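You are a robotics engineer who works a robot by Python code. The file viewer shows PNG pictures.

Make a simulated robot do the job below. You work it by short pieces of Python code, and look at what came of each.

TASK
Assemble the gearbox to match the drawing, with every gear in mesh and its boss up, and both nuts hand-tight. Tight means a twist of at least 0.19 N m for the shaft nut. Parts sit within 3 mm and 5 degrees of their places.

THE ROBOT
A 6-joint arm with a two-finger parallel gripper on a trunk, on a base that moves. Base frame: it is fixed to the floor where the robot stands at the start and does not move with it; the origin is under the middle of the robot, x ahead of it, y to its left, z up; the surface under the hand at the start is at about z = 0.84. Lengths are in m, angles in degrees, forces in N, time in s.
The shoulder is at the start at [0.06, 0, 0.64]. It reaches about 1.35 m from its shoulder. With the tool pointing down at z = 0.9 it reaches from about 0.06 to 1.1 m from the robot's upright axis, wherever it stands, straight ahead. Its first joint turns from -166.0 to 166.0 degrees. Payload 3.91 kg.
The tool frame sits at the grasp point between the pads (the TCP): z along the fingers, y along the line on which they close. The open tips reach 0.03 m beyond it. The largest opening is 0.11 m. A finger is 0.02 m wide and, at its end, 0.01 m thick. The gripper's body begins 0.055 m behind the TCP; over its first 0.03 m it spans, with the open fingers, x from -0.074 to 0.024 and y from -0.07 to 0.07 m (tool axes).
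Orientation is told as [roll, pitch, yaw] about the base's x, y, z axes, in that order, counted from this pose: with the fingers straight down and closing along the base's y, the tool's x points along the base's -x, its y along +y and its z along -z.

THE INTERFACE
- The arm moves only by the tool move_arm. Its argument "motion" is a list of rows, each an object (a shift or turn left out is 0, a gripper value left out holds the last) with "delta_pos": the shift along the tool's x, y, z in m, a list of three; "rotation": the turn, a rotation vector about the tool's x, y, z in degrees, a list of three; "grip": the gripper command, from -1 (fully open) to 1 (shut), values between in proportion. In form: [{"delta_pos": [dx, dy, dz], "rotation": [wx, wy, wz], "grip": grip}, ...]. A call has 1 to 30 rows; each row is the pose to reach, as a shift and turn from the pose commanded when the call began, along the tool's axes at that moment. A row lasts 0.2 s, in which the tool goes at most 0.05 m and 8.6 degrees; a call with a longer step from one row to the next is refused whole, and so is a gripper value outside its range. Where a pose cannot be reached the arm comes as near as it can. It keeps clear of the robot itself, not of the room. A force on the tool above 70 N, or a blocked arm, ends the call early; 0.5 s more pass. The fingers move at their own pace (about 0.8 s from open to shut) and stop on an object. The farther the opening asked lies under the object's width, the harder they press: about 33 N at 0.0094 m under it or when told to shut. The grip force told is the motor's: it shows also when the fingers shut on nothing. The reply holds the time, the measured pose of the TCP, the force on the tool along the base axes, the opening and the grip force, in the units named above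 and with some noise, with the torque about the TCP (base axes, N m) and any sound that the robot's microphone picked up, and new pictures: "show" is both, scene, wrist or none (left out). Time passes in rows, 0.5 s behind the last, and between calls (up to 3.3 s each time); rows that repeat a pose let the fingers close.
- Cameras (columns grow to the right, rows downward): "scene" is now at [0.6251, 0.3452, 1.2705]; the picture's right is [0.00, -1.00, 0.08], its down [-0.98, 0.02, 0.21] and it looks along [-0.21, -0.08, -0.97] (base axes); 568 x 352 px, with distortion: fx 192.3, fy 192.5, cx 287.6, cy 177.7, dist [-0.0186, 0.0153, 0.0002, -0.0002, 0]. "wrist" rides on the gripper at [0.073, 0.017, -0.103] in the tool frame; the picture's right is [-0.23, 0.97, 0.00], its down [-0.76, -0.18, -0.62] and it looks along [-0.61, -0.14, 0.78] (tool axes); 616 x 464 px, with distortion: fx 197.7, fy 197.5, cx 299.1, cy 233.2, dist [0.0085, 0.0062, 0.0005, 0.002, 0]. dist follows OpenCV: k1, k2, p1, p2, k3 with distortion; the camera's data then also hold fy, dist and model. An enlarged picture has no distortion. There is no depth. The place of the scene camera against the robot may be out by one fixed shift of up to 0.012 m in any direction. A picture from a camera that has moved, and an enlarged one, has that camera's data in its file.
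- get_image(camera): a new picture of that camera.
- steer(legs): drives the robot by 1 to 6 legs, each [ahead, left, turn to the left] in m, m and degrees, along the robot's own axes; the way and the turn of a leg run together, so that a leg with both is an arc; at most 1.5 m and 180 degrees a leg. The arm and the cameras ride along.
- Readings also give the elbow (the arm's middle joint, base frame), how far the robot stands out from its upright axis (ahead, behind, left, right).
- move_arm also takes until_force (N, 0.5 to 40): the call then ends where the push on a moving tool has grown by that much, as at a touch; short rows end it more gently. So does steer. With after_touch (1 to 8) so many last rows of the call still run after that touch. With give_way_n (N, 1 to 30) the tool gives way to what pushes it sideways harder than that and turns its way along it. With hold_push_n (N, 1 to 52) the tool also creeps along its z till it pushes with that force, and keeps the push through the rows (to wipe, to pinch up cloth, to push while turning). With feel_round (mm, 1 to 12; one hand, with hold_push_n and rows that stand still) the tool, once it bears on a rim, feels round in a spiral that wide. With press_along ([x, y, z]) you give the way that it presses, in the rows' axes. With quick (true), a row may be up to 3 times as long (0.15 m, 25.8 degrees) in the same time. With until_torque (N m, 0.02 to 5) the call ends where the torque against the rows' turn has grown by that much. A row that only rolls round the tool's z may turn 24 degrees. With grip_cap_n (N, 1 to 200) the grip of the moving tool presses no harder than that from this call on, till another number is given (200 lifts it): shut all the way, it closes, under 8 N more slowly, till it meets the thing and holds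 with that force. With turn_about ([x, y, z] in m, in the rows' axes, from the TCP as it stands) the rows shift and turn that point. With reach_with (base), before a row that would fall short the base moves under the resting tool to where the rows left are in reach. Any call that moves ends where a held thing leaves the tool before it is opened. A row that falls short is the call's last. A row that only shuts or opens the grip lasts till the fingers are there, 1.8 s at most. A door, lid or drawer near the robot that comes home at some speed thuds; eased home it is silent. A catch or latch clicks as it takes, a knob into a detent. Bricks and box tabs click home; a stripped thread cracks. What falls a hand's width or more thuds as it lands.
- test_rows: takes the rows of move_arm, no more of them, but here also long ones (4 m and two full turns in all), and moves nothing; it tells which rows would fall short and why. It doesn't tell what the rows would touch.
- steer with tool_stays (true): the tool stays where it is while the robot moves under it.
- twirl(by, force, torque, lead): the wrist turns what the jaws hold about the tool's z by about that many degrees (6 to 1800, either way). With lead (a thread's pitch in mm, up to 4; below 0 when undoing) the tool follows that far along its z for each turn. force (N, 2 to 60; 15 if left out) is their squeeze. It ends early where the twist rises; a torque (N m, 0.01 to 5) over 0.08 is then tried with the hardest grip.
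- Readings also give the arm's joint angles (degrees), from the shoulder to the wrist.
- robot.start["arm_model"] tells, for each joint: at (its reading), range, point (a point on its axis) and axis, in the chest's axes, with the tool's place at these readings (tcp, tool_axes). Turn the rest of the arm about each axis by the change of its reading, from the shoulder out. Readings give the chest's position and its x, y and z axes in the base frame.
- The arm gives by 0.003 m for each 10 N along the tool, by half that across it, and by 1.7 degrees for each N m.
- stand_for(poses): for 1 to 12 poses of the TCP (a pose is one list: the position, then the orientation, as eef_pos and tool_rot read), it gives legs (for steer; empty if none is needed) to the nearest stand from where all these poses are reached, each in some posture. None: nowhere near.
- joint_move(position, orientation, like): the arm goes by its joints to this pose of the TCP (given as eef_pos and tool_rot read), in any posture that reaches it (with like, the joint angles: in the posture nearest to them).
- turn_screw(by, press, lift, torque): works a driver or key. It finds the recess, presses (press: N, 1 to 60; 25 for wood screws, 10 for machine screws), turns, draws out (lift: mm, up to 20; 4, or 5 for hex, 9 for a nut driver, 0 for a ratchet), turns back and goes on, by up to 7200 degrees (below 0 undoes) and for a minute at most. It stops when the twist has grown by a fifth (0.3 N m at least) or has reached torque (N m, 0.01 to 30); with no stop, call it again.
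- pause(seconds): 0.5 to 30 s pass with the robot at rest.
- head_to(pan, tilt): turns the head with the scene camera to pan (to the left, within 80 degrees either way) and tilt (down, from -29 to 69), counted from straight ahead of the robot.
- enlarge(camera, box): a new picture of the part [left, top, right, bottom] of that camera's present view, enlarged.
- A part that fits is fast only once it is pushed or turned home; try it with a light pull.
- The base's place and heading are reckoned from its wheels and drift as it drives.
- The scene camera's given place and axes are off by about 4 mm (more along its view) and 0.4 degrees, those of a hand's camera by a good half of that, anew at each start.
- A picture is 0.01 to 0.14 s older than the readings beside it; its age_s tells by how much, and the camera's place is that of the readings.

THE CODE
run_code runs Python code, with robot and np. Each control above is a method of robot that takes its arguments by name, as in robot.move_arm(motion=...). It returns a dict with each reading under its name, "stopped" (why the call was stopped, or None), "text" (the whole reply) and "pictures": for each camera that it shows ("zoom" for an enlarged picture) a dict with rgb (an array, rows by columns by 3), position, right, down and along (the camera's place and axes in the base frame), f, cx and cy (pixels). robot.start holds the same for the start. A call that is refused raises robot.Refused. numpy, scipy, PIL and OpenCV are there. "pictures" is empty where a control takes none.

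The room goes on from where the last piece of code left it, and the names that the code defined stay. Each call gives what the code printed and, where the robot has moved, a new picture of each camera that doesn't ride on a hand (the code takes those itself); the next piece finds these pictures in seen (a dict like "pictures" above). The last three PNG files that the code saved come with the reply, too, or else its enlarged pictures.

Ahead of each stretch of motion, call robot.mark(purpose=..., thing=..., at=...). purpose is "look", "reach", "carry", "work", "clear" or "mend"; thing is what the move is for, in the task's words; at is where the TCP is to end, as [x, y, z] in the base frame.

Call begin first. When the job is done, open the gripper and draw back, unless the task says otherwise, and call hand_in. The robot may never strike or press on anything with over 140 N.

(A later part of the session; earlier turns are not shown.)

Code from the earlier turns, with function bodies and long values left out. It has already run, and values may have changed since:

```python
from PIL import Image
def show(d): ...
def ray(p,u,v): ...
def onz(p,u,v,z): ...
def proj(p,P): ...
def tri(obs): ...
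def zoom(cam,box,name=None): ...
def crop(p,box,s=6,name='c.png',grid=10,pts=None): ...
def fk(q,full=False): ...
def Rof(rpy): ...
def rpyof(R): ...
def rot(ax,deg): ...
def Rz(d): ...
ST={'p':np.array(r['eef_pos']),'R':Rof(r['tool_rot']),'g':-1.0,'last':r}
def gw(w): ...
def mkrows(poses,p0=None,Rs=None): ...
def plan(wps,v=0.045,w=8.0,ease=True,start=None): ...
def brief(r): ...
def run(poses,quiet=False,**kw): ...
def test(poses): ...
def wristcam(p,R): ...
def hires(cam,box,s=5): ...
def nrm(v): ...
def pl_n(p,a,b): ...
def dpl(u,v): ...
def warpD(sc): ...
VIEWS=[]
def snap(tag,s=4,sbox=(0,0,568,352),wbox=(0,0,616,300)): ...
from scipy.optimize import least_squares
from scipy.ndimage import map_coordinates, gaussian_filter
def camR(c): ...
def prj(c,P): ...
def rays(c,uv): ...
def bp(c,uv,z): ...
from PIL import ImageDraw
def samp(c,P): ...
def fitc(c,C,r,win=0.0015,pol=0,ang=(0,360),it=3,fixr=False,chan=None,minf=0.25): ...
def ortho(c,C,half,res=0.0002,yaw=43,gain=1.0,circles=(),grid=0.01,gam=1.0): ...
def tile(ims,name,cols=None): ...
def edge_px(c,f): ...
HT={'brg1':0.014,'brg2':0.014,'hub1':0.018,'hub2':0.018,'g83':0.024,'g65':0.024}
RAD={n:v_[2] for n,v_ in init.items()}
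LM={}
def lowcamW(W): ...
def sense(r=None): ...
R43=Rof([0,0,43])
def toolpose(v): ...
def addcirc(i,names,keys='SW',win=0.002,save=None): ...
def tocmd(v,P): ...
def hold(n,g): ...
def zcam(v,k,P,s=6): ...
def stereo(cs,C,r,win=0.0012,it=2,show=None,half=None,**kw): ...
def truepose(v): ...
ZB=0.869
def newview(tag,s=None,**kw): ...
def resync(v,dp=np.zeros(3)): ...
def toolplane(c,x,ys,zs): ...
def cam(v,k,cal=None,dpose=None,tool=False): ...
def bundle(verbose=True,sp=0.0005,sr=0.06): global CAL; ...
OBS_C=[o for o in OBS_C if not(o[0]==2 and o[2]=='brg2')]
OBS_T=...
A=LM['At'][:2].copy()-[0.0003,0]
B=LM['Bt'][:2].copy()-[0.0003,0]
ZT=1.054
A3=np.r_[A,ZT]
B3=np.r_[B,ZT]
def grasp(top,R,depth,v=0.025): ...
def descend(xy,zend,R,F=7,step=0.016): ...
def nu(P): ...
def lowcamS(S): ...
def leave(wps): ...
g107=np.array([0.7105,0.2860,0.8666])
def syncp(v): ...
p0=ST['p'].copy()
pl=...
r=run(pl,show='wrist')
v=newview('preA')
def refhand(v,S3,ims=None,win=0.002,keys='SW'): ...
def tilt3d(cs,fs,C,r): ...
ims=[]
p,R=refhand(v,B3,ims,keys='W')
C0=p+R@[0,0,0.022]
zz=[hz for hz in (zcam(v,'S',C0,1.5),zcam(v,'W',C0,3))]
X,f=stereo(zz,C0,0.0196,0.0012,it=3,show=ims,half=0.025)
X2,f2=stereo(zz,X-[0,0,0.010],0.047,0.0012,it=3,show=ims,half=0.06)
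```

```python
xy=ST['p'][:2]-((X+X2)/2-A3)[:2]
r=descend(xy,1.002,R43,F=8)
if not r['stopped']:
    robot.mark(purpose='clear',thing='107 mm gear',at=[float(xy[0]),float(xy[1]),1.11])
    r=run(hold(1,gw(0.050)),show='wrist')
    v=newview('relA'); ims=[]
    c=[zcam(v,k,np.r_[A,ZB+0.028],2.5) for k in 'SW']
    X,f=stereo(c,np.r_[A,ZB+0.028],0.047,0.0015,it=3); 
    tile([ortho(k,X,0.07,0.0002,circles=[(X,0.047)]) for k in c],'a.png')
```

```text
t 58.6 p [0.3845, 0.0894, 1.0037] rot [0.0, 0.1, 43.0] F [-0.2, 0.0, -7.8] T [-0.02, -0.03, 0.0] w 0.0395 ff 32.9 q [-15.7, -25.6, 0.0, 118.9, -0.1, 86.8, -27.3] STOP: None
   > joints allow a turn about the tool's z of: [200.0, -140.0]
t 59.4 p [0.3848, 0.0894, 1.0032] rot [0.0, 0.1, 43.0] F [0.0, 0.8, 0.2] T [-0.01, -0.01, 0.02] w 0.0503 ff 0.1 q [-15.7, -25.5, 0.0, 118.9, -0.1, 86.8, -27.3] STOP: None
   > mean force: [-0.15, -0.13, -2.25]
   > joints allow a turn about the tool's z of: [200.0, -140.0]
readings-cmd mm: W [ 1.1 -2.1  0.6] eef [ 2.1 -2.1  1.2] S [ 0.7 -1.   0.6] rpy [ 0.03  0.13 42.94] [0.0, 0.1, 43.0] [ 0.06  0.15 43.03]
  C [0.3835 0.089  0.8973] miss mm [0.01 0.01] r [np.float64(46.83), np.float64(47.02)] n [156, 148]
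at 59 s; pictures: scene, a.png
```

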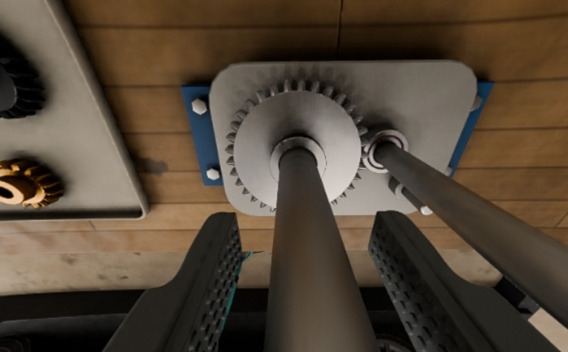

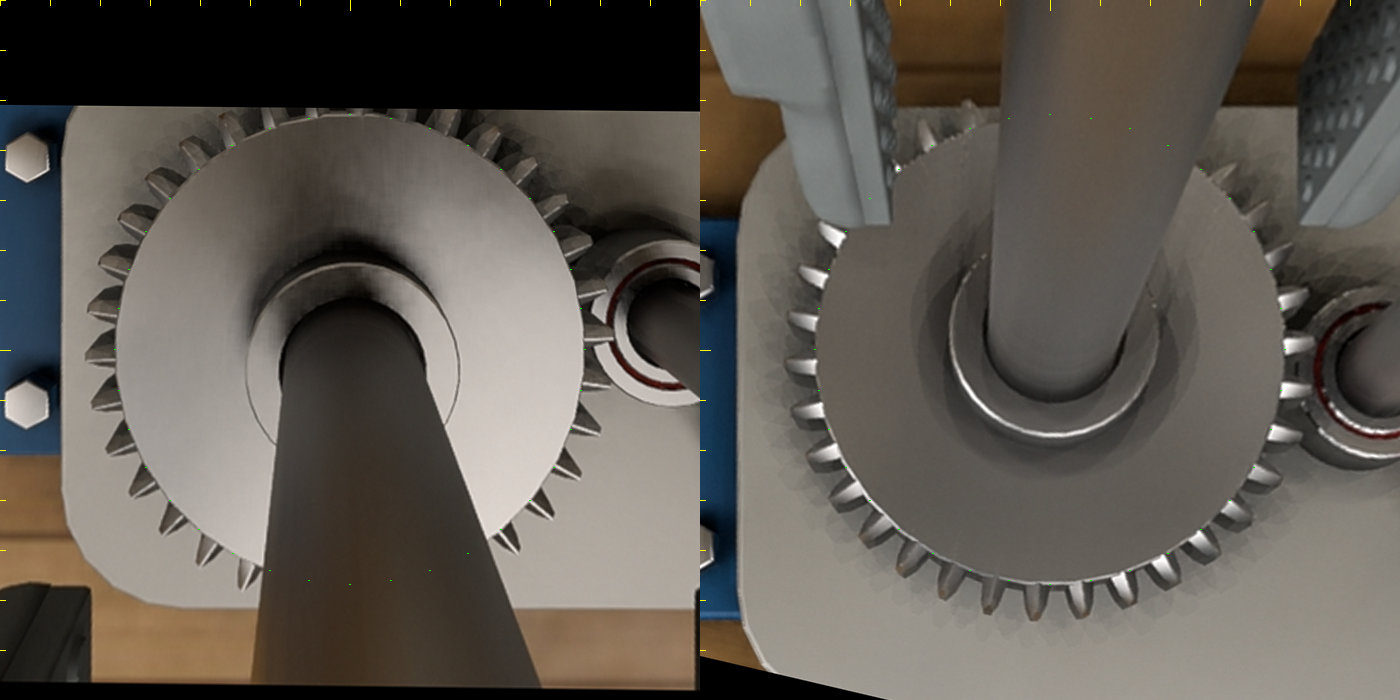

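```python
def polar(c,C,N,ph=None,gam=0.7,W=1800):
    rp=N*0.0015; th=np.radians(np.linspace(0,360,W,endpoint=False)); rr=np.linspace(rp+0.004,rp-0.006,int(W*0.010/(2*np.pi*rp)*1.0)+1)
    P=np.array(C)+np.stack([rr[:,None]*np.cos(th),rr[:,None]*np.sin(th),0*rr[:,None]*th],-1)
    I=samp(c,P).astype(float); I=I/max(np.percentile(I,99),1)
    im=Image.fromarray((255*np.clip(I,0,1)**gam).astype(np.uint8)); d=ImageDraw.Draw(im)
    if ph is not None:
        for k in range(N):
            x=((ph+k*360/N)%360)/360*W; d.line([x,0,x,im.height*0.12],fill=(255,0,0)); d.line([x,im.height*0.8,x,im.height],fill=(255,0,0))
    return im
def phase(cs,C,N):
    """ridge lines are radial at the face's height: find the angle with the most tangential edge energy along the ridge"""
    rp=N*0.0015; M=60; th=np.radians(np.arange(N*M)*360/(N*M)); rr=np.linspace(rp-0.003,rp+0.002,12); out=[];prof=0
    for c in cs:
        P=np.array(C)+np.stack([rr[:,None]*np.cos(th),rr[:,None]*np.sin(th),0*rr[:,None]*th],-1)
        I=np.sqrt(samp(c,P).astype(float).mean(2)+2).mean(0)
        g=np.abs(np.gradient(gaussian_filter(I,0.8,mode='wrap'))).reshape(N,M)
        g=g/(g.mean(1,keepdims=True)+0.03); pr=gaussian_filter(g.mean(0),2.0,mode='wrap'); prof=prof+pr
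        out.append(round(pr.argmax()*360/(N*M),2))
    ph=prof.argmax()*360/(N*M); print('  phase',round(ph,2),out,'pitch',round(360/N,2)); return ph
PHI=np.degrees(np.arctan2(*(B-A)[[1,0]])); print(PHI)
ph107=phase(c,X,34)
tile([polar(k,X,34,ph107) for k in c],'a.png',1)
```

```text
-47.07500336239692
  phase 8.47 [np.float64(8.29), np.float64(8.47)] pitch 10.59
at 59 s; pictures: a.png
```

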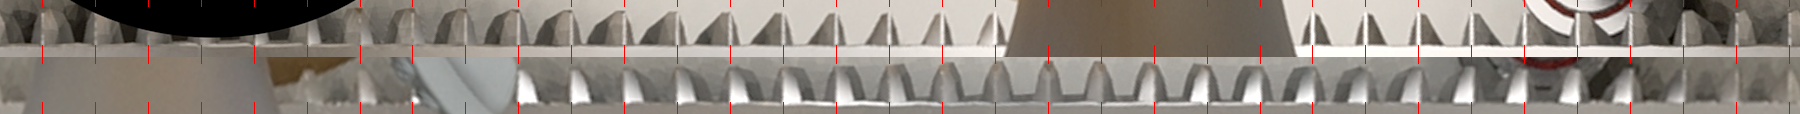

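```python
def need(ph1,N1,ph2,N2,phi):
    """turn of gear 2 (deg, smallest) to mesh with gear 1; phi = heading from gear 1 to gear 2"""
    a1=(ph1-phi)*N1/360; a2=(ph2-phi-180)*N2/360
    return ((0.5-a1-a2+0.5)%1-0.5)*360/N2
cs=[cam(VIEWS[3],k) for k in 'SW']; Cf=LM['g47'][:3]-[0,0,0.010]
ph47=phase(cs,Cf,14); tile([polar(k,Cf,14,ph47,gam=.5,W=1400) for k in cs],'a.png',1)
d=need(ph107,34,ph47,14,PHI); print('turn',d)
Rg=Rof([0,0,43-d]); g47=LM['g47'][:3]+[0.0005,0.0005,0]
robot.mark(purpose='reach',thing='47 mm gear',at=[float(g47[0]),float(g47[1]),0.888])
pl=leave([([0.378,0.16,1.12],Rof([0,0,43-d*.3]),gw(0.046)),([0.352,0.335,1.03],Rof([0,0,43-d*.9]),gw(0.042)),([g47[0],g47[1],0.935],Rg,gw(0.042))])
r=run(pl,show='wrist')
v=newview('pre g47'); ims=[]
zz=[zcam(v,k,g47,3.5) for k in 'SW']
X,f=stereo(zz,g47,0.0147,0.002,it=3,show=ims,half=0.03); tile(ims,'b.png'); print(X-truepose(v)[0])
ph47=phase(zz,X-[0,0,.010],14); tile([polar(k,X-[0,0,.010],14,ph47,gam=.5,W=1400) for k in zz],'c.png',1)
```

```text
phase 6.86 [np.float64(7.29), np.float64(6.86)] pitch 25.71
turn 4.028559900353427
t 62.5 p [0.3465, 0.3969, 0.9343] rot [-0.1, 0.0, 39.1] F [0.0, 0.0, 0.3] T [0.0, 0.02, 0.01] w 0.0428 ff 0.0 q [-54.4, -9.7, 0.0, 114.0, -0.1, 75.6, 15.5] STOP: None
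   > joints allow a turn about the tool's z of: [150.0, -180.0]
readings-cmd mm: W [-0.3 -2.1 -1.1] eef [ 0.3 -1.6 -0.7] S [-0.5 -1.  -0.4] rpy [-0.08 -0.05 39.11] [-0.1, 0.0, 39.1] [-0.06 -0.04 39.05]
  C [0.3467 0.399  0.8671] miss mm [0. 0.] r [np.float64(14.57), np.float64(14.4)] n [212, 176]
[ 0.0006  0.0021 -0.0671]
  phase 7.29 [np.float64(6.86), np.float64(7.29)] pitch 25.71
at 63 s; pictures: scene, a.png, b.png, c.png
```

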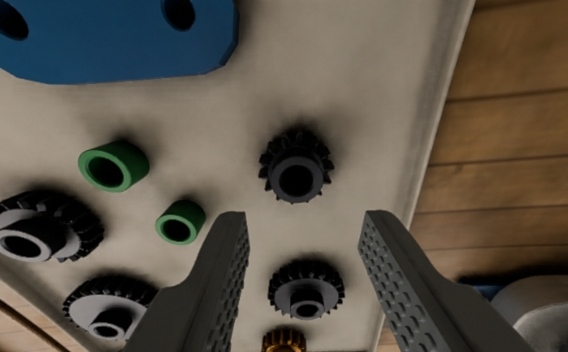

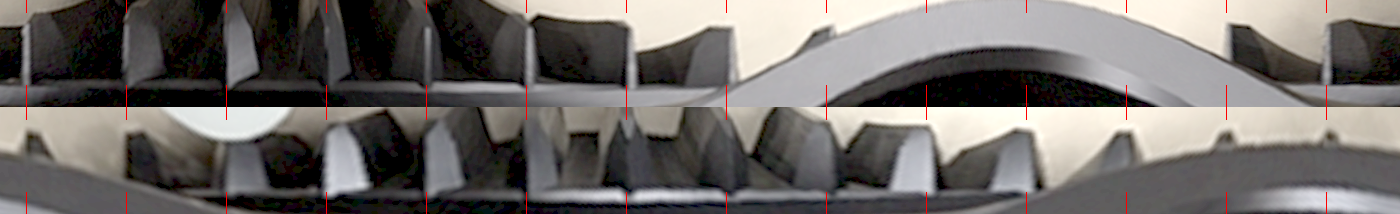

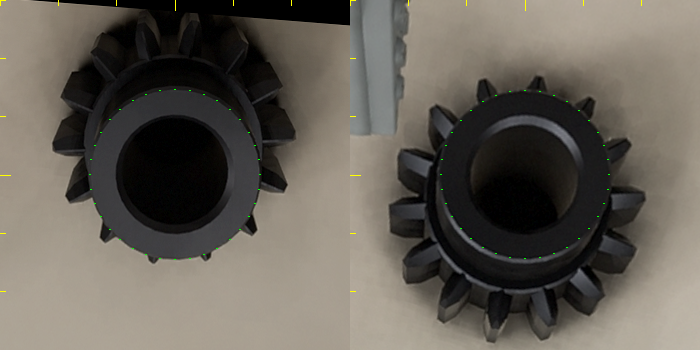

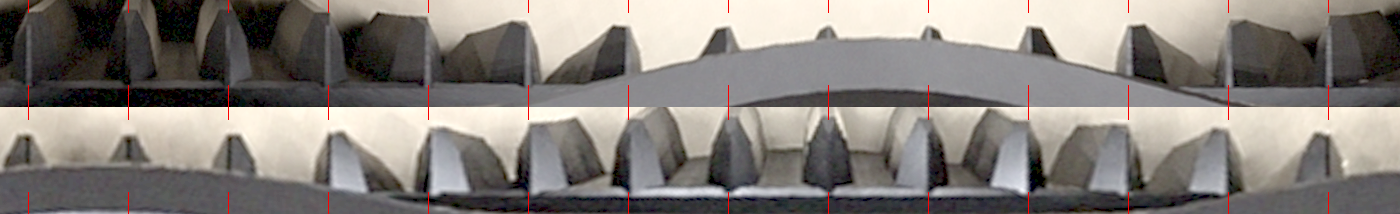

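```python
syncp(v)
r=grasp(X,Rg,0.008)
assert 0.027<r['width']<0.031
robot.mark(purpose='carry',thing='47 mm gear',at=[float(B[0]),float(B[1]),1.004])
p0=ST['p'].copy()
pl=plan([(p0+[0,0,0.04],Rg,None),([0.365,0.33,1.07],Rof([0,0,40]),None),([0.41,0.15,1.14],R43,None),([B[0],B[1],1.135],R43,None),([B[0],B[1],1.112],R43,None)])
r=run(pl,show='wrist')
def ingear(v,ref,S3,rb,N,keys='SW',name='a.png'):
    ims=[]
    p,R=refhand(v,ref,ims,keys=keys)
    C0=p+R@[0,0,0.0215]; zz=[zcam(v,'S',C0+[0.008,0.008,-0.008],min(2.5,55/N)),zcam(v,'W',C0,min(4,100/N))]
    X,f=stereo(zz,C0,rb,0.0015,it=3,show=ims,half=0.025)
    rr=N*0.0015-0.0041
    X2,f2=stereo(zz,X-[0,0,0.010],rr,0.001,it=3,show=ims,half=N*0.0015+0.006); tilt3d(zz,f2,X2,rr)
    print('  in tool',R.T@(X-p)*1000,R.T@(X2-p)*1000,'part-shaft',(X-S3)*1000,(X2-S3)*1000); tile(ims,name,3)
    Cf=X-[0,0,0.010]; ph=phase(zz,Cf,N); tile([polar(k,Cf,N,ph,gam=.5,W=1400) for k in zz],'c.png',1)
    return X,X2,ph
v=newview('preB'); X,X2,ph47=ingear(v,A3,B3,0.0146,14)
d=need(ph107,34,ph47,14,PHI); print('turn',d)
```

```text
t 64.6 p [0.3467, 0.3993, 0.8904] rot [0.0, 0.3, 39.1] F [-0.6, 0.9, 0.1] T [0.03, -0.01, 0.01] w 0.0291 ff 32.6 q [-54.4, -8.4, 0.0, 117.6, 0.0, 70.9, 15.3] STOP: None
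   > mean force: [0.01, -0.28, 0.25]
   > joints allow a turn about the tool's z of: [150.0, -180.0]
t 68.2 p [0.4344, 0.036, 1.1133] rot [0.0, 0.0, 42.9] F [-0.8, -0.1, -0.9] T [0.0, -0.02, 0.02] w 0.0291 ff 33.2 q [-5.6, -20.6, 0.0, 104.1, 0.0, 96.4, -37.3] STOP: None
   > joints allow a turn about the tool's z of: [210.0, -130.0]
readings-cmd mm: W [ 1.3 -0.3 -0.6] eef [ 2.2 -1.   1.3] S [ 0.7 -0.3  0.6] rpy [ 0.06 -0.2  42.97] [0.0, 0.0, 42.9] [-0.01 -0.11 42.97]
  C [0.3837 0.0899 1.0537] miss mm [0.03 0.03] r [4.72, 4.72] n [240, 177]
  tip err [ 0.55  0.19 -0.29] hand-cmd [ 0.87 -0.72  0.74] rpy [ 0.02 -0.1  42.94]
  C [0.4328 0.0361 1.0904] miss mm [0.04 0.04] r [np.float64(14.62), np.float64(14.88)] n [236, 185]
  C [0.433  0.0363 1.0806] miss mm [0.04 0.04] r [np.float64(16.66), np.float64(16.69)] n [114, 125]
  3D circle [0.433  0.0363 1.0807] r 16.69 tilt deg [-0.23  0.4 ] rms 0.091
  in tool [ 0.3554  0.0543 22.3747] [ 0.0557  0.0106 32.1218] part-shaft [ 0.5983 -0.891  36.3653] [ 0.858  -0.705  26.6187]
  phase 11.14 [np.float64(11.14), np.float64(11.14)] pitch 25.71
turn -0.25715438536086616
at 68 s; pictures: scene, a.png, c.png
```

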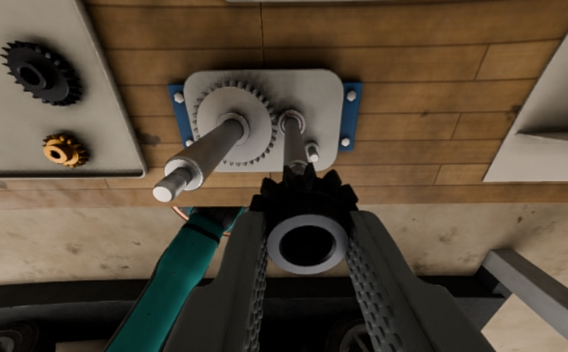

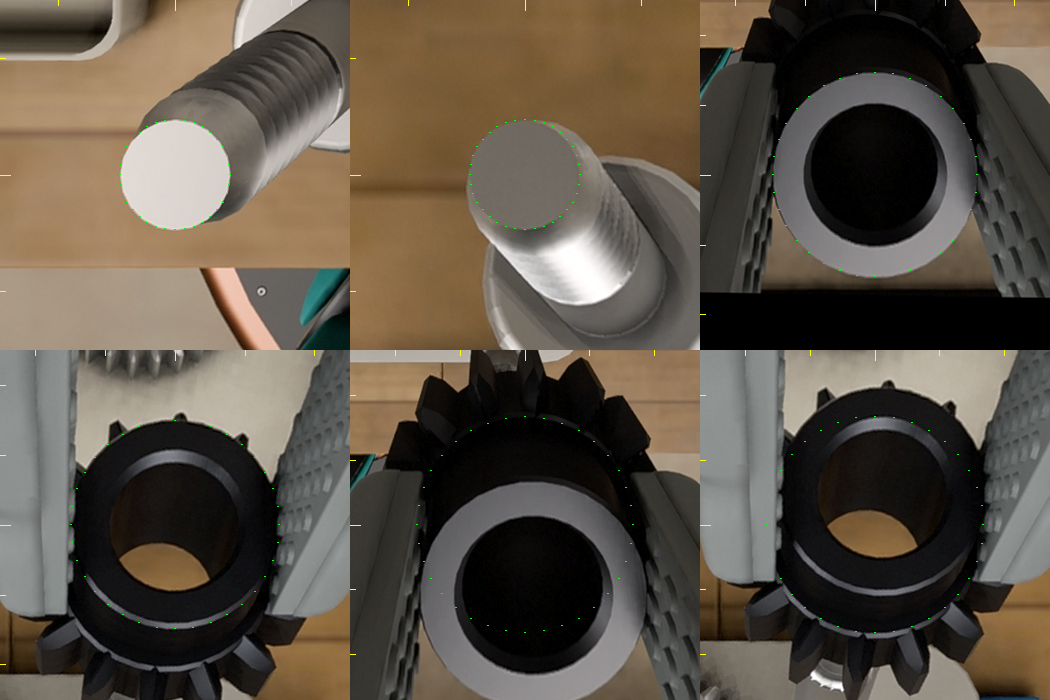

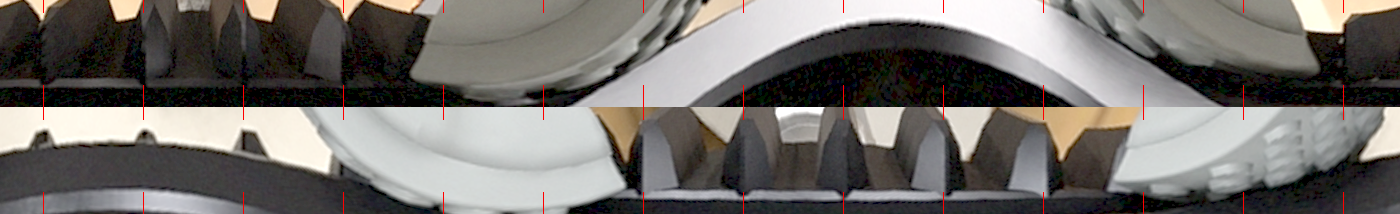

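```python
Cf=np.r_[A,ZB+0.028]; c=[zcam(v,k,Cf,3) for k in 'SW']; ph107=phase(c,Cf,34); d=need(ph107,34,ph47,14,PHI); print('turn',d)
assert abs(d)<3
xy=ST['p'][:2]-((X+X2)/2-B3)[:2]
r=descend(xy,1.003,R43,F=8)
if not r['stopped']:
    robot.mark(purpose='clear',thing='47 mm gear',at=[float(xy[0]),float(xy[1]),1.11])
    r=run(hold(1,gw(0.040)),show='wrist')
    v=newview('relB'); ims=[]
    c=[zcam(v,k,np.r_[B,ZB+0.028],4) for k in 'SW']
    X,f=stereo(c,np.r_[B,ZB+0.038],0.0147,0.0015,it=3); 
    tile([ortho(k,np.r_[B,ZB+0.028],0.045,0.00013,gam=.6) for k in c],'a.png')
```

```text
phase 8.12 [np.float64(8.65), np.float64(7.94)] pitch 10.59
turn 0.599988471781988
t 73.0 p [0.4319, 0.0371, 1.0065] rot [-0.1, -0.1, 42.9] F [3.1, -0.5, -0.4] T [-0.02, -0.06, -0.01] w 0.0291 ff 33.0 q [-5.8, -21.8, 0.0, 116.2, 0.0, 85.4, -37.2] STOP: None
   > joints allow a turn about the tool's z of: [210.0, -130.0]
t 73.6 p [0.4314, 0.0373, 1.0064] rot [-0.1, -0.1, 42.9] F [0.7, 0.6, 0.0] T [-0.02, -0.01, -0.02] w 0.0405 ff 0.1 q [-5.8, -21.8, 0.0, 116.2, 0.0, 85.4, -37.1] STOP: None
   > mean force: [1.32, -0.22, -0.08]
   > joints allow a turn about the tool's z of: [210.0, -130.0]
readings-cmd mm: W [-0.6 -1.1  1.4] eef [-0.  -0.5  3.4] S [-0.  -0.3  2.3] rpy [-0.09 -0.17 43.  ] [-0.1, -0.1, 42.9] [-0.03 -0.13 42.97]
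  C [0.4321 0.0371 0.9066] miss mm [0.03 0.03] r [np.float64(14.8), np.float64(15.01)] n [132, 149]
at 74 s; pictures: scene, a.png
```

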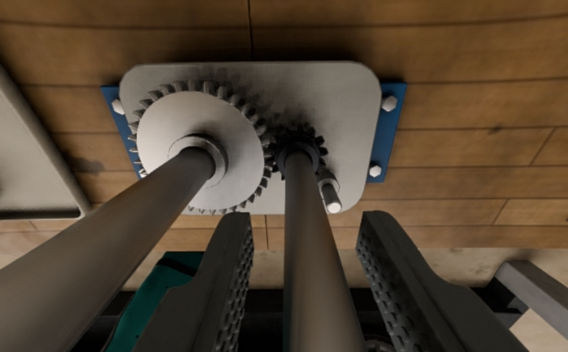

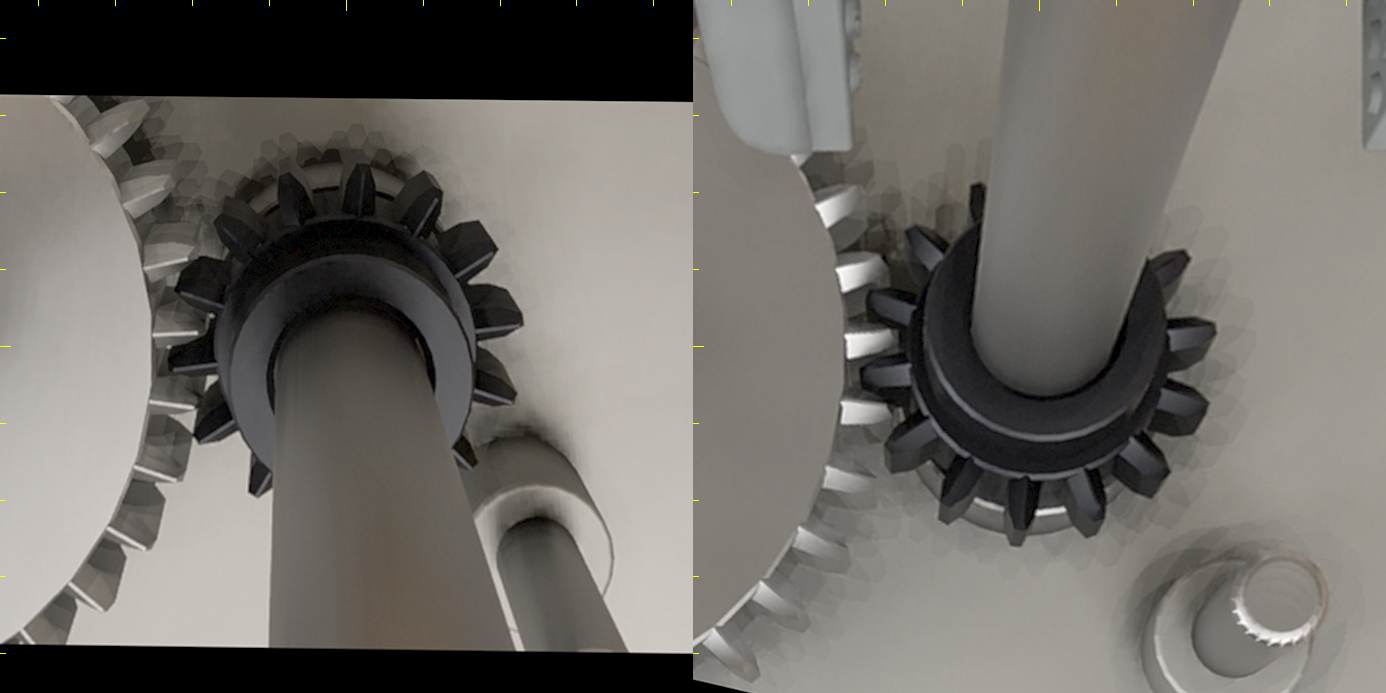

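```python
print('B boss err',(X-np.r_[B,ZB+0.038])*1000)
Cf=X-[0,0,0.010]; ph47=phase(c,Cf,14); ims=[polar(k,Cf,14,ph47,gam=.5,W=1400) for k in c]
cs=[cam(VIEWS[2],k) for k in 'SW']; im2=[]
I0,f=stereo(cs,[0.1615,0.2645,0.8668],0.0138,0.0015,show=im2,half=0.035)
phI=phase(cs,I0-[0,0,.010],16); ims+=[polar(k,I0-[0,0,.010],16,phI,gam=.7,W=1400) for k in cs]; tile(ims,'c.png',1)
C=np.array([0.4255,-0.0075]); zc=[zcam(v,k,np.r_[C,0.90],6) for k in 'SW']
Ct,f=stereo(zc,np.r_[C,0.9125],0.0045,0.0008,show=im2,half=0.015)
Cc,f=stereo(zc,np.r_[C,0.883],0.0109,0.001,show=im2,half=0.015); tile(im2,'a.png',4)
print('rel to B',(Ct-X)*1000,(Cc-X)*1000,np.linalg.norm((Cc-X)[:2]))
```

```text
B boss err [-0.0631  0.0285 -0.4349]
  phase 11.57 [np.float64(11.57), np.float64(12.0)] pitch 25.71
  C [0.1615 0.2629 0.8675] miss mm [0.01 0.01] r [np.float64(13.83), np.float64(13.97)] n [200, 152]
  phase 21.0 [np.float64(19.88), np.float64(21.0)] pitch 22.5
  C [ 0.4253 -0.0076  0.9129] miss mm [0.09 0.09] r [np.float64(4.75), np.float64(4.29)] n [195, 185]
  C [ 0.4252 -0.0077  0.8841] miss mm [0.17 0.17] r [np.float64(10.74), np.float64(10.88)] n [116, 172]
rel to B [ -6.7917 -44.6582   6.3158] [ -6.878  -44.7659 -22.5166] 0.045291235963844115
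at 74 s; pictures: c.png, a.png
```

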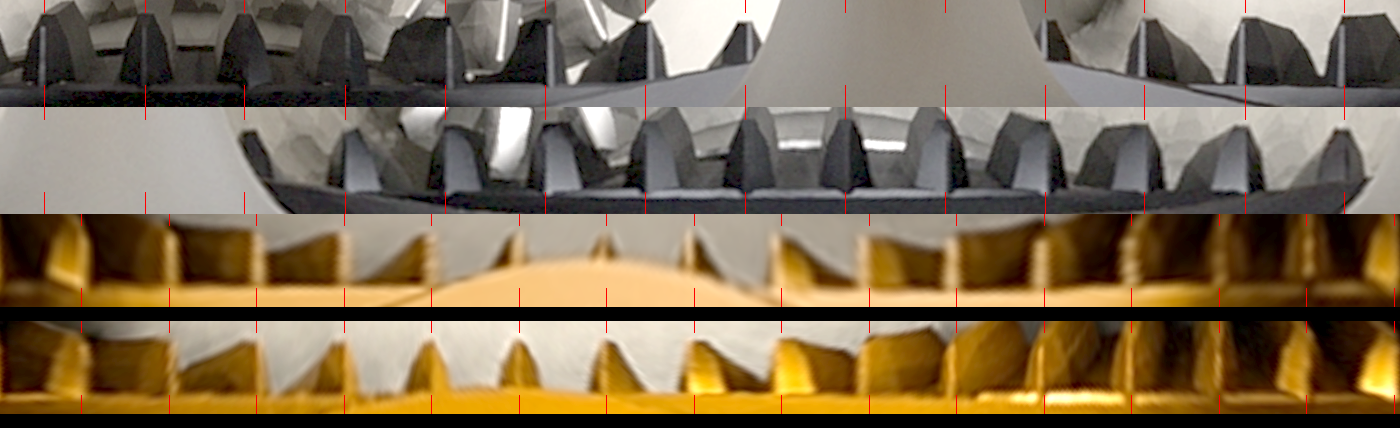

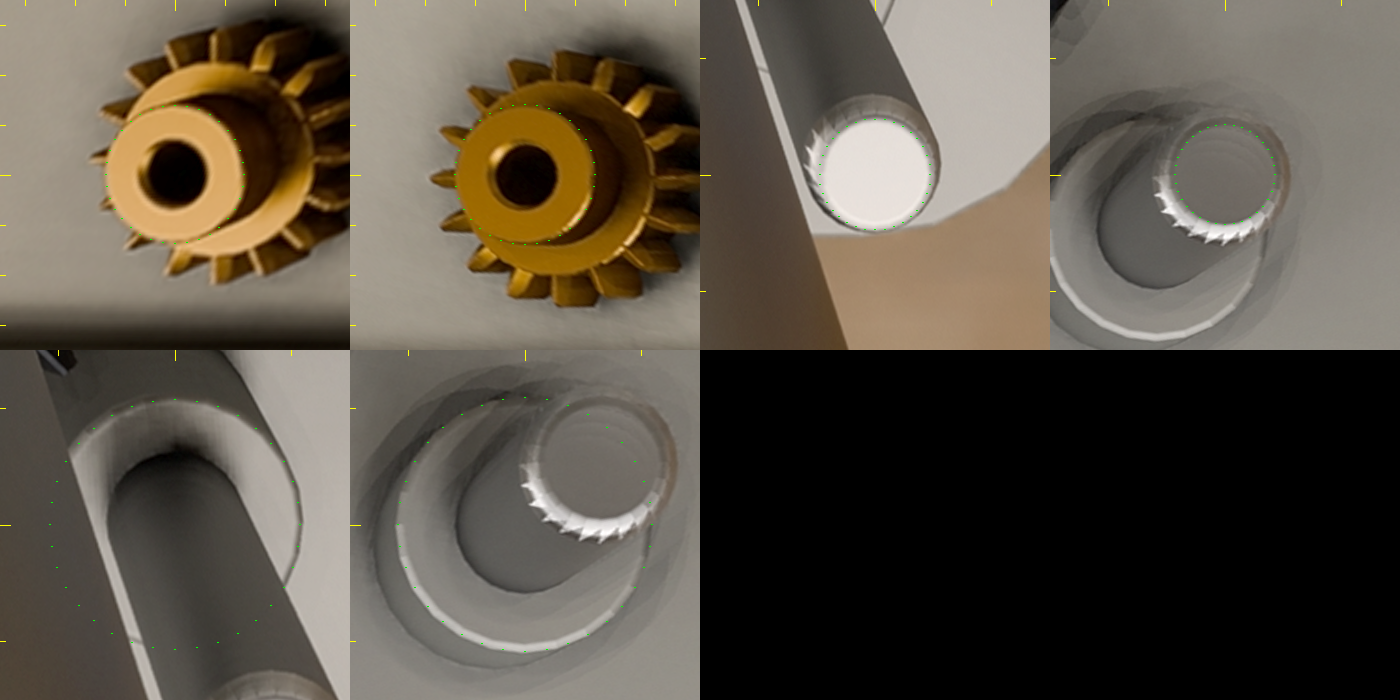

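```python
C=np.array([0.4253,-0.0075]); PHC=np.degrees(np.arctan2(*(C-B)[[1,0]])); d=need(ph47,14,phI,16,PHC); print(PHC,d)
turn=d-45 if d<-2 else d-67.5
yP=-119.; yG=yP-turn; TH=25.; print('grasp yaw',yG)
def tiltpose(top,yaw,th=TH,s=0.0025,below=0.0048):
    R=Rof([0,th,yaw]); sh=-np.array([np.cos(np.radians(yaw)),np.sin(np.radians(yaw)),0])
    return np.array(top)+s*sh-[0,0,below]-0.03*R[:,2],R
gI,RI=tiltpose([0.1612,0.2632,0.8668],yG); print(gI)
pl=leave([([0.37,0.13,1.14],Rof([0,5,15]),gw(0.04)),([0.23,0.24,1.08],Rof([0,17,yG*0.55]),None),(gI+[0,0,0.09],Rof([0,TH,yG*0.92]),None),(gI+[0,0,0.045],RI,gw(0.04))])
test(pl)
pP,RP=tiltpose(np.r_[C,ZB+0.038],yP); print(pP)
r_=robot.test_rows(motion=mkrows([(gI+[0,0,0.045],RI,None),(gI,RI,None),(gI+[0,0,0.24],RI,None),(pP+[0,0,0.2],RP,None),(pP,RP,None)])); print(r_['text'])
```

```text
-98.75216850979523 -2.535315955866031
grasp yaw -71.46468404413397
[0.1644 0.2535 0.8892]
19 every row is in reach
[ 0.4204 -0.0164  0.9294]
every row is in reach
at 74 s; pictures: scene
```

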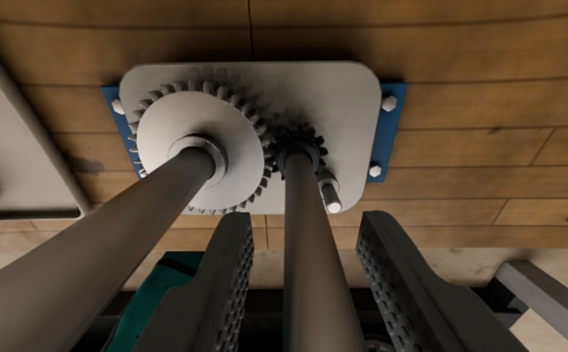

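```python
def boxpts(x,y,z,s=0.008):
    g=[np.linspace(a,b,max(2,int(np.ceil((b-a)/s))+1)) for a,b in (x,y,z)]
    return np.stack(np.meshgrid(*g),-1).reshape(-1,3)
def handpts(w):
    h=w/2; P={'fing':np.vstack([boxpts((-.01,.01),(h,h+.011),(0,.03),.004),boxpts((-.01,.01),(-h-.011,-h),(0,.03),.004),boxpts((-.01,.01),(h,h+.016),(-.055,0)),boxpts((-.01,.01),(-h-.016,-h),(-.055,0))]),
      'body':np.vstack([boxpts((-.074,.024),(-.07,.07),(-.085,-.055)),boxpts((-.074,.04),(-.07,.07),(-.14,-.085)),boxpts((-.05,.05),(-.05,.05),(-.25,-.14))]),
      'cam':boxpts((.04,.095),(-.003,.037),(-.13,-.085))}
    Hd=boxpts((-.044,.044),(-.045,.045),(-.04,.10))@rot([0,1,0],27).T+[-.085,0,-.129]; P['head']=Hd
    return P
def clear(poses,w=0.04,part=None):
    P=handpts(w)
    if part is not None: P['part']=part
    out={}
    for n,pts in P.items():
        best=(9,)
        for i,(p,R,g) in enumerate(poses):
            Q=p+pts@R.T
            for sn,S,r_ in(('A',A,.0125),('B',B,.009)):
                d=np.hypot(np.maximum(np.linalg.norm(Q[:,:2]-S,axis=1)-r_,0),np.maximum(Q[:,2]-ZT,0)).min()
                if d<best[0]: best=(round(float(d),4),sn,i)
        out[n]=best+(round(float(min((p+pts@R.T)[:,2].min() for p,R,g in poses)),4),)
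    print(out)
clear(pl[3:]); clear([(gI,RI,0)]); clear([(pP+[0,0,z],RP,0) for z in np.arange(0,0.2,0.01)])
robot.mark(purpose='reach',thing='idler',at=[float(x) for x in gI])
r=run(pl,show='wrist')
v=newview('pre idl'); ims=[]
I0=np.array([0.1612,0.2632,0.8668]); zz=[zcam(v,k,I0,3.5) for k in 'SW']
X,f=stereo(zz,I0,0.0137,0.003,it=3,show=ims,half=0.035); tile(ims,'b.png'); print(X-truepose(v)[0],[x['C'] for x in f])
Image.fromarray(r['pictures']['wrist']['rgb']).save('w.png')
```

```text
{'fing': (0.0373, 'B', 0, 0.9028), 'body': (0.1031, 'A', 7, 0.9528), 'cam': (0.1547, 'A', 0, 1.0281), 'head': (0.0785, 'A', 12, 0.9189)}
{'fing': (0.2141, 'A', 0, 0.8578), 'body': (0.1179, 'A', 0, 0.9078), 'cam': (0.2252, 'A', 0, 0.9831), 'head': (0.1031, 'A', 0, 0.8739)}
{'fing': (0.022, 'B', 0, 0.898), 'body': (0.0431, 'B', 0, 0.948), 'cam': (0.0038, 'B', 0, 1.0233), 'head': (0.0691, 'B', 0, 0.9141)}
t 78.9 p [0.1656, 0.2522, 0.9362] rot [-0.2, 25.2, -71.2] F [1.6, -0.3, -0.3] T [0.02, 0.01, 0.0] w 0.0405 ff 0.1 q [-52.1, -38.3, 0.0, 134.4, 22.0, 71.1, 118.5] STOP: None
   > joints allow a turn about the tool's z of: [50.0, -290.0]
readings-cmd mm: W [ 1.7 -0.3  1. ] eef [ 1.2 -1.3  2. ] S [ 1.5 -0.6  1.7] rpy [ -0.13  24.98 -71.25] [-0.2, 25.2, -71.2] [ -0.1   25.03 -71.28]
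  C [0.1615 0.2645 0.8686] miss mm [0.54 0.54] r [np.float64(13.71), np.float64(13.72)] n [208, 210]
[-0.0044  0.0117 -0.0671] [array([0.161 , 0.2645, 0.8686]), array([0.1621, 0.2647, 0.8686])]
at 79 s; pictures: scene, b.png, w.png
```

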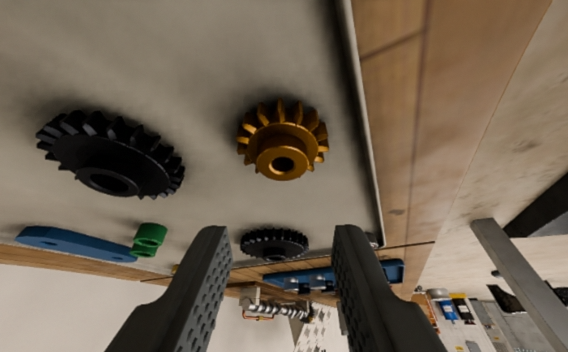

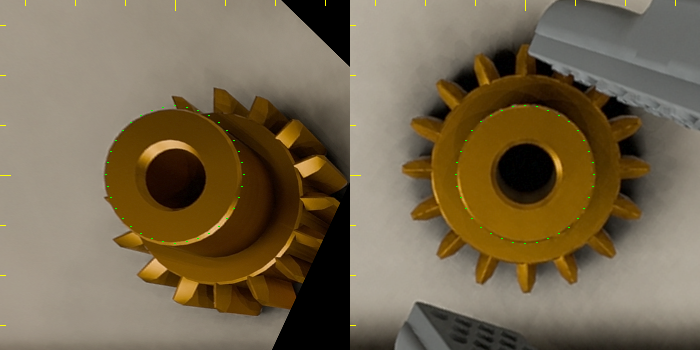

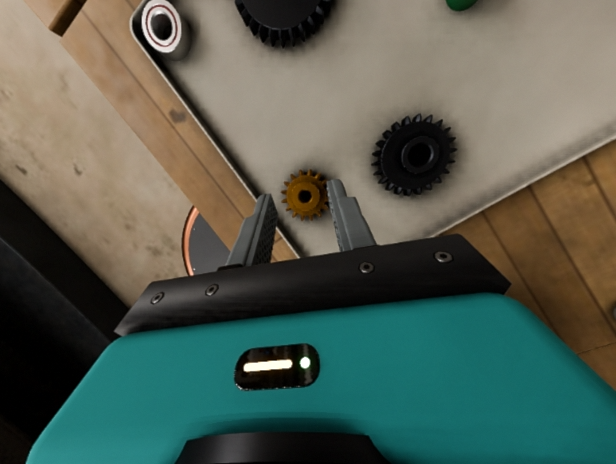

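```python
dp=v['dpose'].copy(); v=snap('pre idl',3,sbox=(20,60,400,352),wbox=(120,0,480,260)); v['dpose']=dp; iv=len(VIEWS)-1
def fingerviews(v,name='a.png'):
    ims=[]
    h=v['w']/2+0.0009
    for k in 'SW':
        c=cam(v,k,tool=True)
        for sy in (1,-1):
            uv=prj(c,np.array([[-.0096,sy*h,.0301],[.0096,sy*h,.0301]])); m=uv.mean(0).astype(int); print(k,sy,uv.round(1).tolist())
            ims.append(crop(v[k],(m[0]-45,m[1]-80,m[0]+45,m[1]+80),5,None,10,pts=uv))
    tile(ims,name)
fingerviews(v)
```

```text
snap 4 pre idl 23.7 s [0.1871 0.1906 0.9348] [0.1752 0.2803 1.0593]
S 1 [[609.8, 488.2], [632.1, 594.7]]
S -1 [[946.7, 484.8], [932.4, 591.7]]
W 1 [[631.5, 613.0], [620.8, 544.1]]
W -1 [[474.5, 643.8], [451.9, 580.2]]
at 79 s; pictures: a.png
```

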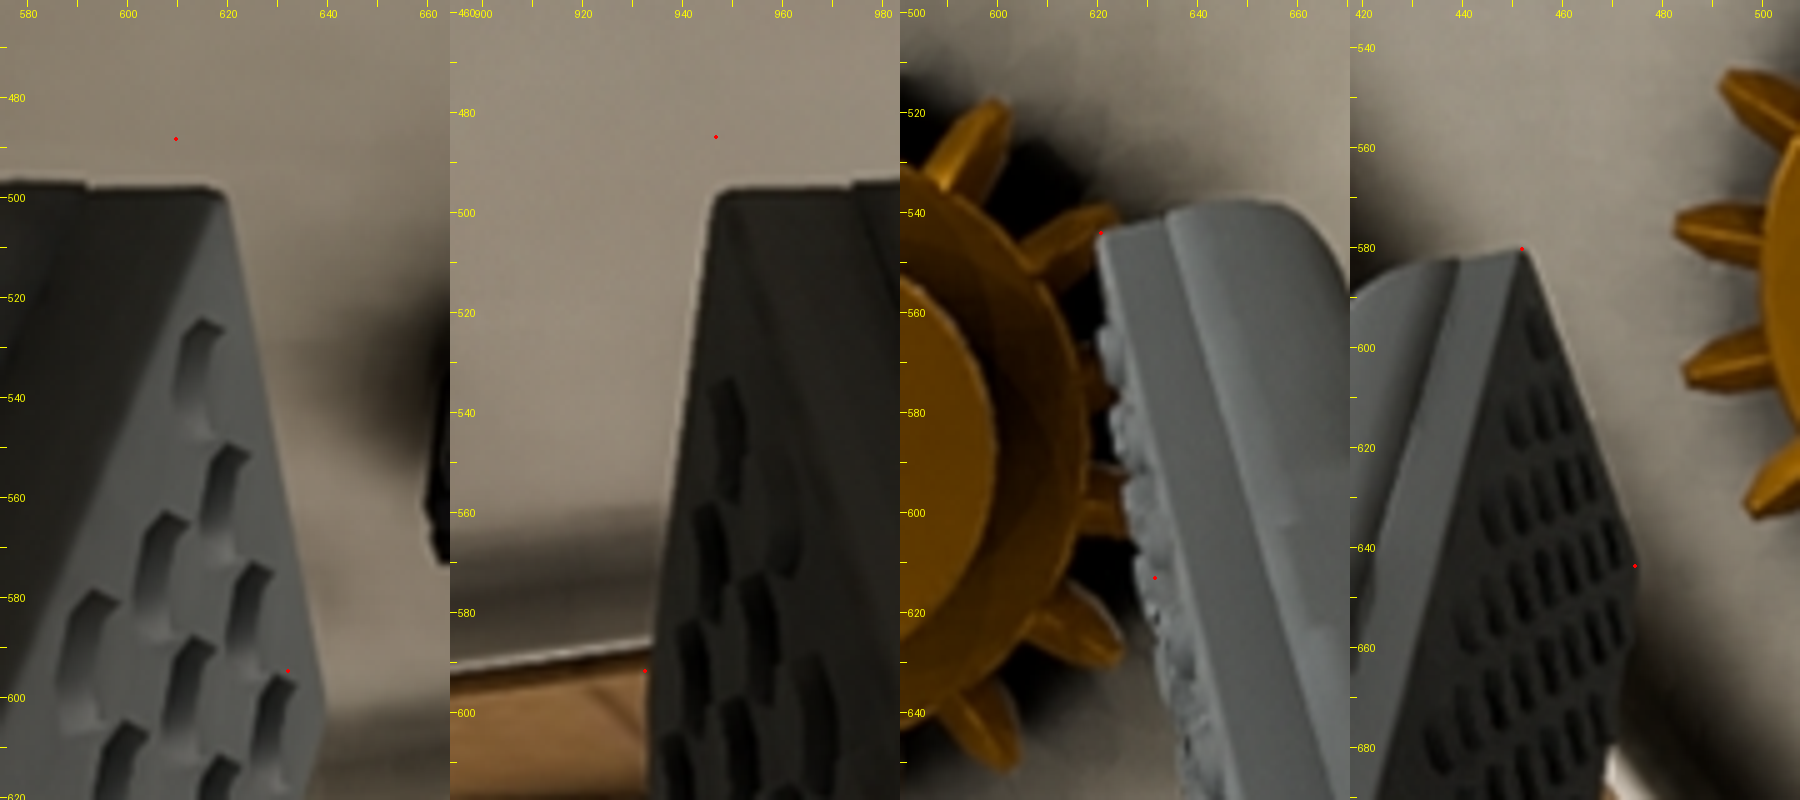

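```python
OBS_T+=[('S',iv,(619.7,497.7),(-1,1)),('S',iv,(639.8,603),(1,1)),('S',iv,(946.8,495),(-1,-1)),('S',iv,(932.2,600),(1,-1)),('W',iv,(619.8,544.3),(1,1)),('W',iv,(452.3,579.8),(1,-1)),('W',iv,(475.6,644.5),(-1,-1))]
for n,C0,rr,h in [('idl',X,.0137,.024),('g71',[0.2552,0.3124,0.8675],.0147,.024)]:
    LM[n]=np.r_[C0,rr];RAD[n]=rr;HT[n]=h
    for i,k in((iv,'S'),(iv,'W'),(2,'W'),(2,'S')):
        c=cam(VIEWS[i],k);f=fitc(c,C0,rr,0.0025,it=4); print(n,i,k,f['n'],round(f['r'],5),f['C'])
        if f['n']>130 and abs(f['r']-rr)<0.0005: OBS_C.append((i,k,n,edge_px(c,f)[::4]))
x=bundle()
for n in ('At','Bt','Ct'): print(n,LM[n])
```

```text
idl 4 S 218 0.0137 [0.161  0.2644 0.8686]
idl 4 W 216 0.01371 [0.1621 0.2647 0.8686]
idl 2 W 153 0.01393 [0.162  0.2623 0.8686]
idl 2 S 199 0.01379 [0.1624 0.2624 0.8686]
g71 4 S 215 0.01506 [0.2539 0.3129 0.8675]
g71 4 W 236 0.01498 [0.2552 0.3118 0.8675]
g71 2 W 224 0.01513 [0.2551 0.3101 0.8675]
g71 2 S 141 0.0149 [0.2554 0.3099 0.8675]
S [ 1.5   3.65 -3.54] [0.306 0.089 0.516] sd [0.2  0.16 0.89] [0.043 0.059 0.046]
W [-2.58 -0.58 -1.34] [ 0.419  0.382 -0.028] sd [0.17 0.13 0.41] [0.042 0.06  0.045]
B [-6.2456 -1.4944 -3.1705] [0.0709 0.1986 0.8013] finger [0.0096 0.0558 0.03  ] floor 0.8426 0.0005 cost 238.14796870030003
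T [[0.4, 0.6], [-0.0, -0.1], [0.1, -0.9], [-0.5, 0.5], [-0.4, 0.8], [-0.6, -2.6], [1.2, 0.7], [0.0, -1.0], [-2.4, -0.4], [-0.2, 0.3], [0.2, -0.6], [-0.6, 0.7], [-0.5, 0.2], [2.0, -0.8], [-1.2, 0.9], [0.2, 0.8], [1.1, 1.0], [-0.3, 0.1], [-0.4, 1.3], [-0.6, 0.5], [0.4, -0.5], [0.5, 0.9], [-0.8, 0.2], [0.2, -0.8], [1.3, -0.6], [1.8, -0.9], [0.6, -0.2], [0.1, 0.3], [-0.6, -0.7]]
C [1.3 1.2 0.9 1.  1.7 1.3 1.3 1.5 0.9 0.8 0.5 0.8 2.2 0.8 0.8 0.8 2.1 1.
 0.8 1.3 1.6 0.7 0.9 1.5 1.6 1.9 1.3 1.3 1.8 2.3 1.3 1.3 1.  1.2 1.  1.3
 0.9 0.6 1.3 1.5] P rms 0.4416993923539911
view 0 [ 0.11  0.22 -0.43] [ 0.059 -0.038  0.028]
view 1 [-0.53 -0.29 -0.17] [ 0.009  0.055 -0.013]
view 2 [1.07 0.87 0.02] [-0.023 -0.024  0.007]
view 3 [-0.    0.14  0.07] [-0.097  0.064 -0.064]
view 4 [-0.4  -1.05  0.53] [-0.047  0.014 -0.002]
brg1 [ 0.6993 -0.0003  0.8568  0.0233]
brg2 [ 0.749  -0.0499  0.8569  0.0234]
g47 [0.3462 0.3983 0.8665 0.0148]
g65 [0.7794 0.0296 0.8666 0.02  ]
g71 [0.2555 0.311  0.8666 0.0151]
g83 [0.6197 0.1858 0.8662 0.02  ]
hub1 [0.6441 0.0611 0.8609 0.0293]
hub2 [0.6946 0.1218 0.8593 0.0293]
idl [0.1617 0.2637 0.8666 0.0139]
sb1 [0.3229 0.4576 0.856  0.0143]
sl1 [0.2635 0.4363 0.8608 0.0137]
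sl2 [0.2798 0.4868 0.8607 0.0137]
At [0.3835 0.09   1.0541]
Bt [0.4324 0.0374 1.0539]
Ct [ 0.4255 -0.0075  0.9124]
at 79 s; pictures: none, as the robot has not moved
```

```python
v=VIEWS[iv]; syncp(v)
gI,RI=tiltpose(LM['idl'][:3],yG)
p0=ST['p'].copy()
r=run([(p0+(gI-p0)*k,RI,ST['g']) for k in (0.33,0.66,1.0)],until_force=6)
if not r['stopped']:
    r=run(hold(1,1.0),show='wrist')
    v=newview('grip idl'); ims=[]; p,R=truepose(v)
    zz=[zcam(v,k,LM['idl'][:3],3) for k in 'SW']
    X,f=stereo(zz,LM['idl'][:3],0.0137,0.002,it=3,show=ims,half=0.03); tile(ims+[Image.fromarray(c['rgb']) for c in zz],'b.png',2); offI=R.T@(X-p); print(offI*1000, (RI.T@(LM['idl'][:3]-gI))*1000)
    phI=phase(zz[1:],X-[0,0,.010],16); print(need(ph47,14,phI+turn,16,PHC))
```

```text
t 81.2 p [0.1644, 0.2558, 0.8898] rot [-0.2, 25.2, -71.2] F [-0.4, 0.8, 0.3] T [0.0, 0.03, 0.01] w 0.0405 ff 0.1 q [-52.8, -37.8, 0.0, 139.0, 22.7, 66.0, 117.1] STOP: None
   > joints allow a turn about the tool's z of: [50.0, -290.0]
t 81.8 p [0.1647, 0.2554, 0.8895] rot [-0.1, 25.3, -71.2] F [-0.5, 1.6, 1.0] T [0.02, -0.06, 0.02] w 0.0272 ff 32.8 q [-52.6, -37.9, 0.0, 139.1, 22.7, 66.0, 116.9] STOP: None
   > mean force: [0.02, 0.18, 0.34]
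   > joints allow a turn about the tool's z of: [50.0, -290.0]
readings-cmd mm: W [-0.6  1.1 -0.4] eef [-0.3  1.4  0.6] S [-0.1  1.4  0.2] rpy [ -0.1   25.05 -71.12] [-0.1, 25.3, -71.2] [  0.01  25.1  -71.21]
  C [0.1616 0.2642 0.8674] miss mm [0.04 0.04] r [np.float64(13.6), np.float64(13.91)] n [213, 169]
[-0.7716  0.0545 23.5863] [-0.2372  0.     24.5932]
  phase 3.0 [np.float64(3.0)] pitch 22.5
-4.499999999999984
at 82 s; pictures: scene, b.png
```

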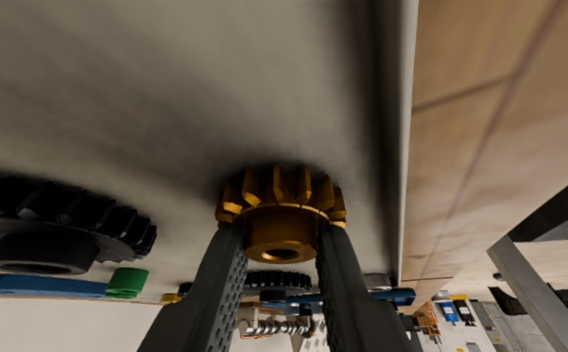

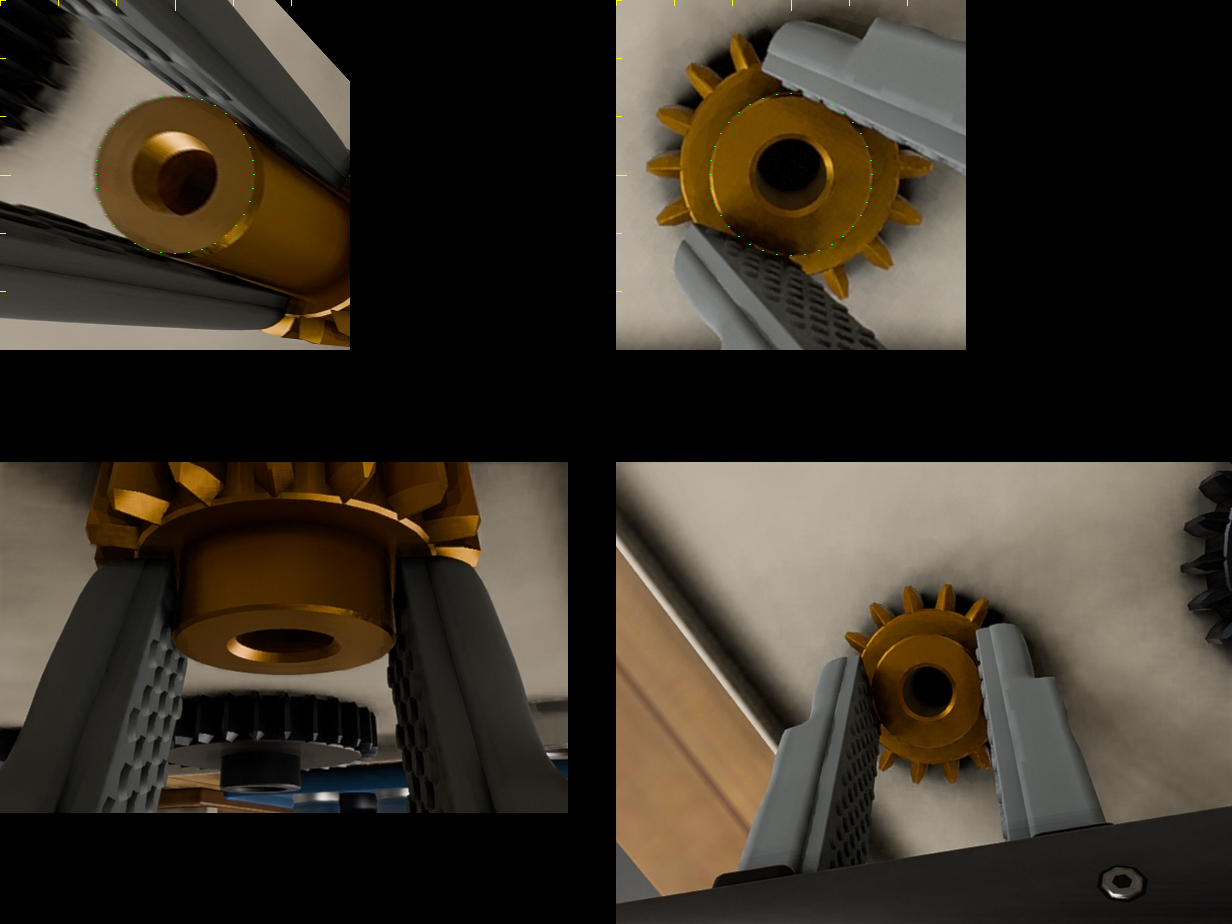

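```python
pP,RP=tiltpose(np.r_[C,ZB+0.038],yP); pP=np.r_[C,ZB+0.038]-RP@offI; print(pP)
away=np.array([np.cos(np.radians(-105)),np.sin(np.radians(-105)),0])
p0=ST['p'].copy()
pl=plan([(p0+[0,0,0.04],RI,None),([0.20,0.21,1.10],Rof([0,TH,-80]),None),([0.30,0.09,1.15],Rof([0,TH,-97]),None),(pP+away*0.04+[-0.01,0,0.19],Rof([0,TH,-115]),None),(pP+away*0.03+[0,0,0.11],RP,None),(pP+away*0.004+[0,0,0.05],RP,None),(pP+[0,0,0.04],RP,None)],v=0.04)
th=np.radians(np.arange(0,360,15)); part=np.array([offI+RP.T@np.array([0.027*np.cos(t),0.027*np.sin(t),z]) for t in th for z in(-0.024,-0.01)])
clear(pl,0.028,part); test(pl)
```

```text
[ 0.4208 -0.0156  0.9287]
{'fing': (0.0208, 'B', 19, 0.8787), 'body': (0.0431, 'B', 19, 0.9287), 'cam': (0.0275, 'B', 19, 1.004), 'head': (0.0682, 'B', 19, 0.8949), 'part': (0.0095, 'B', 19, 0.8644)}
20 every row is in reach
at 82 s; pictures: scene
```

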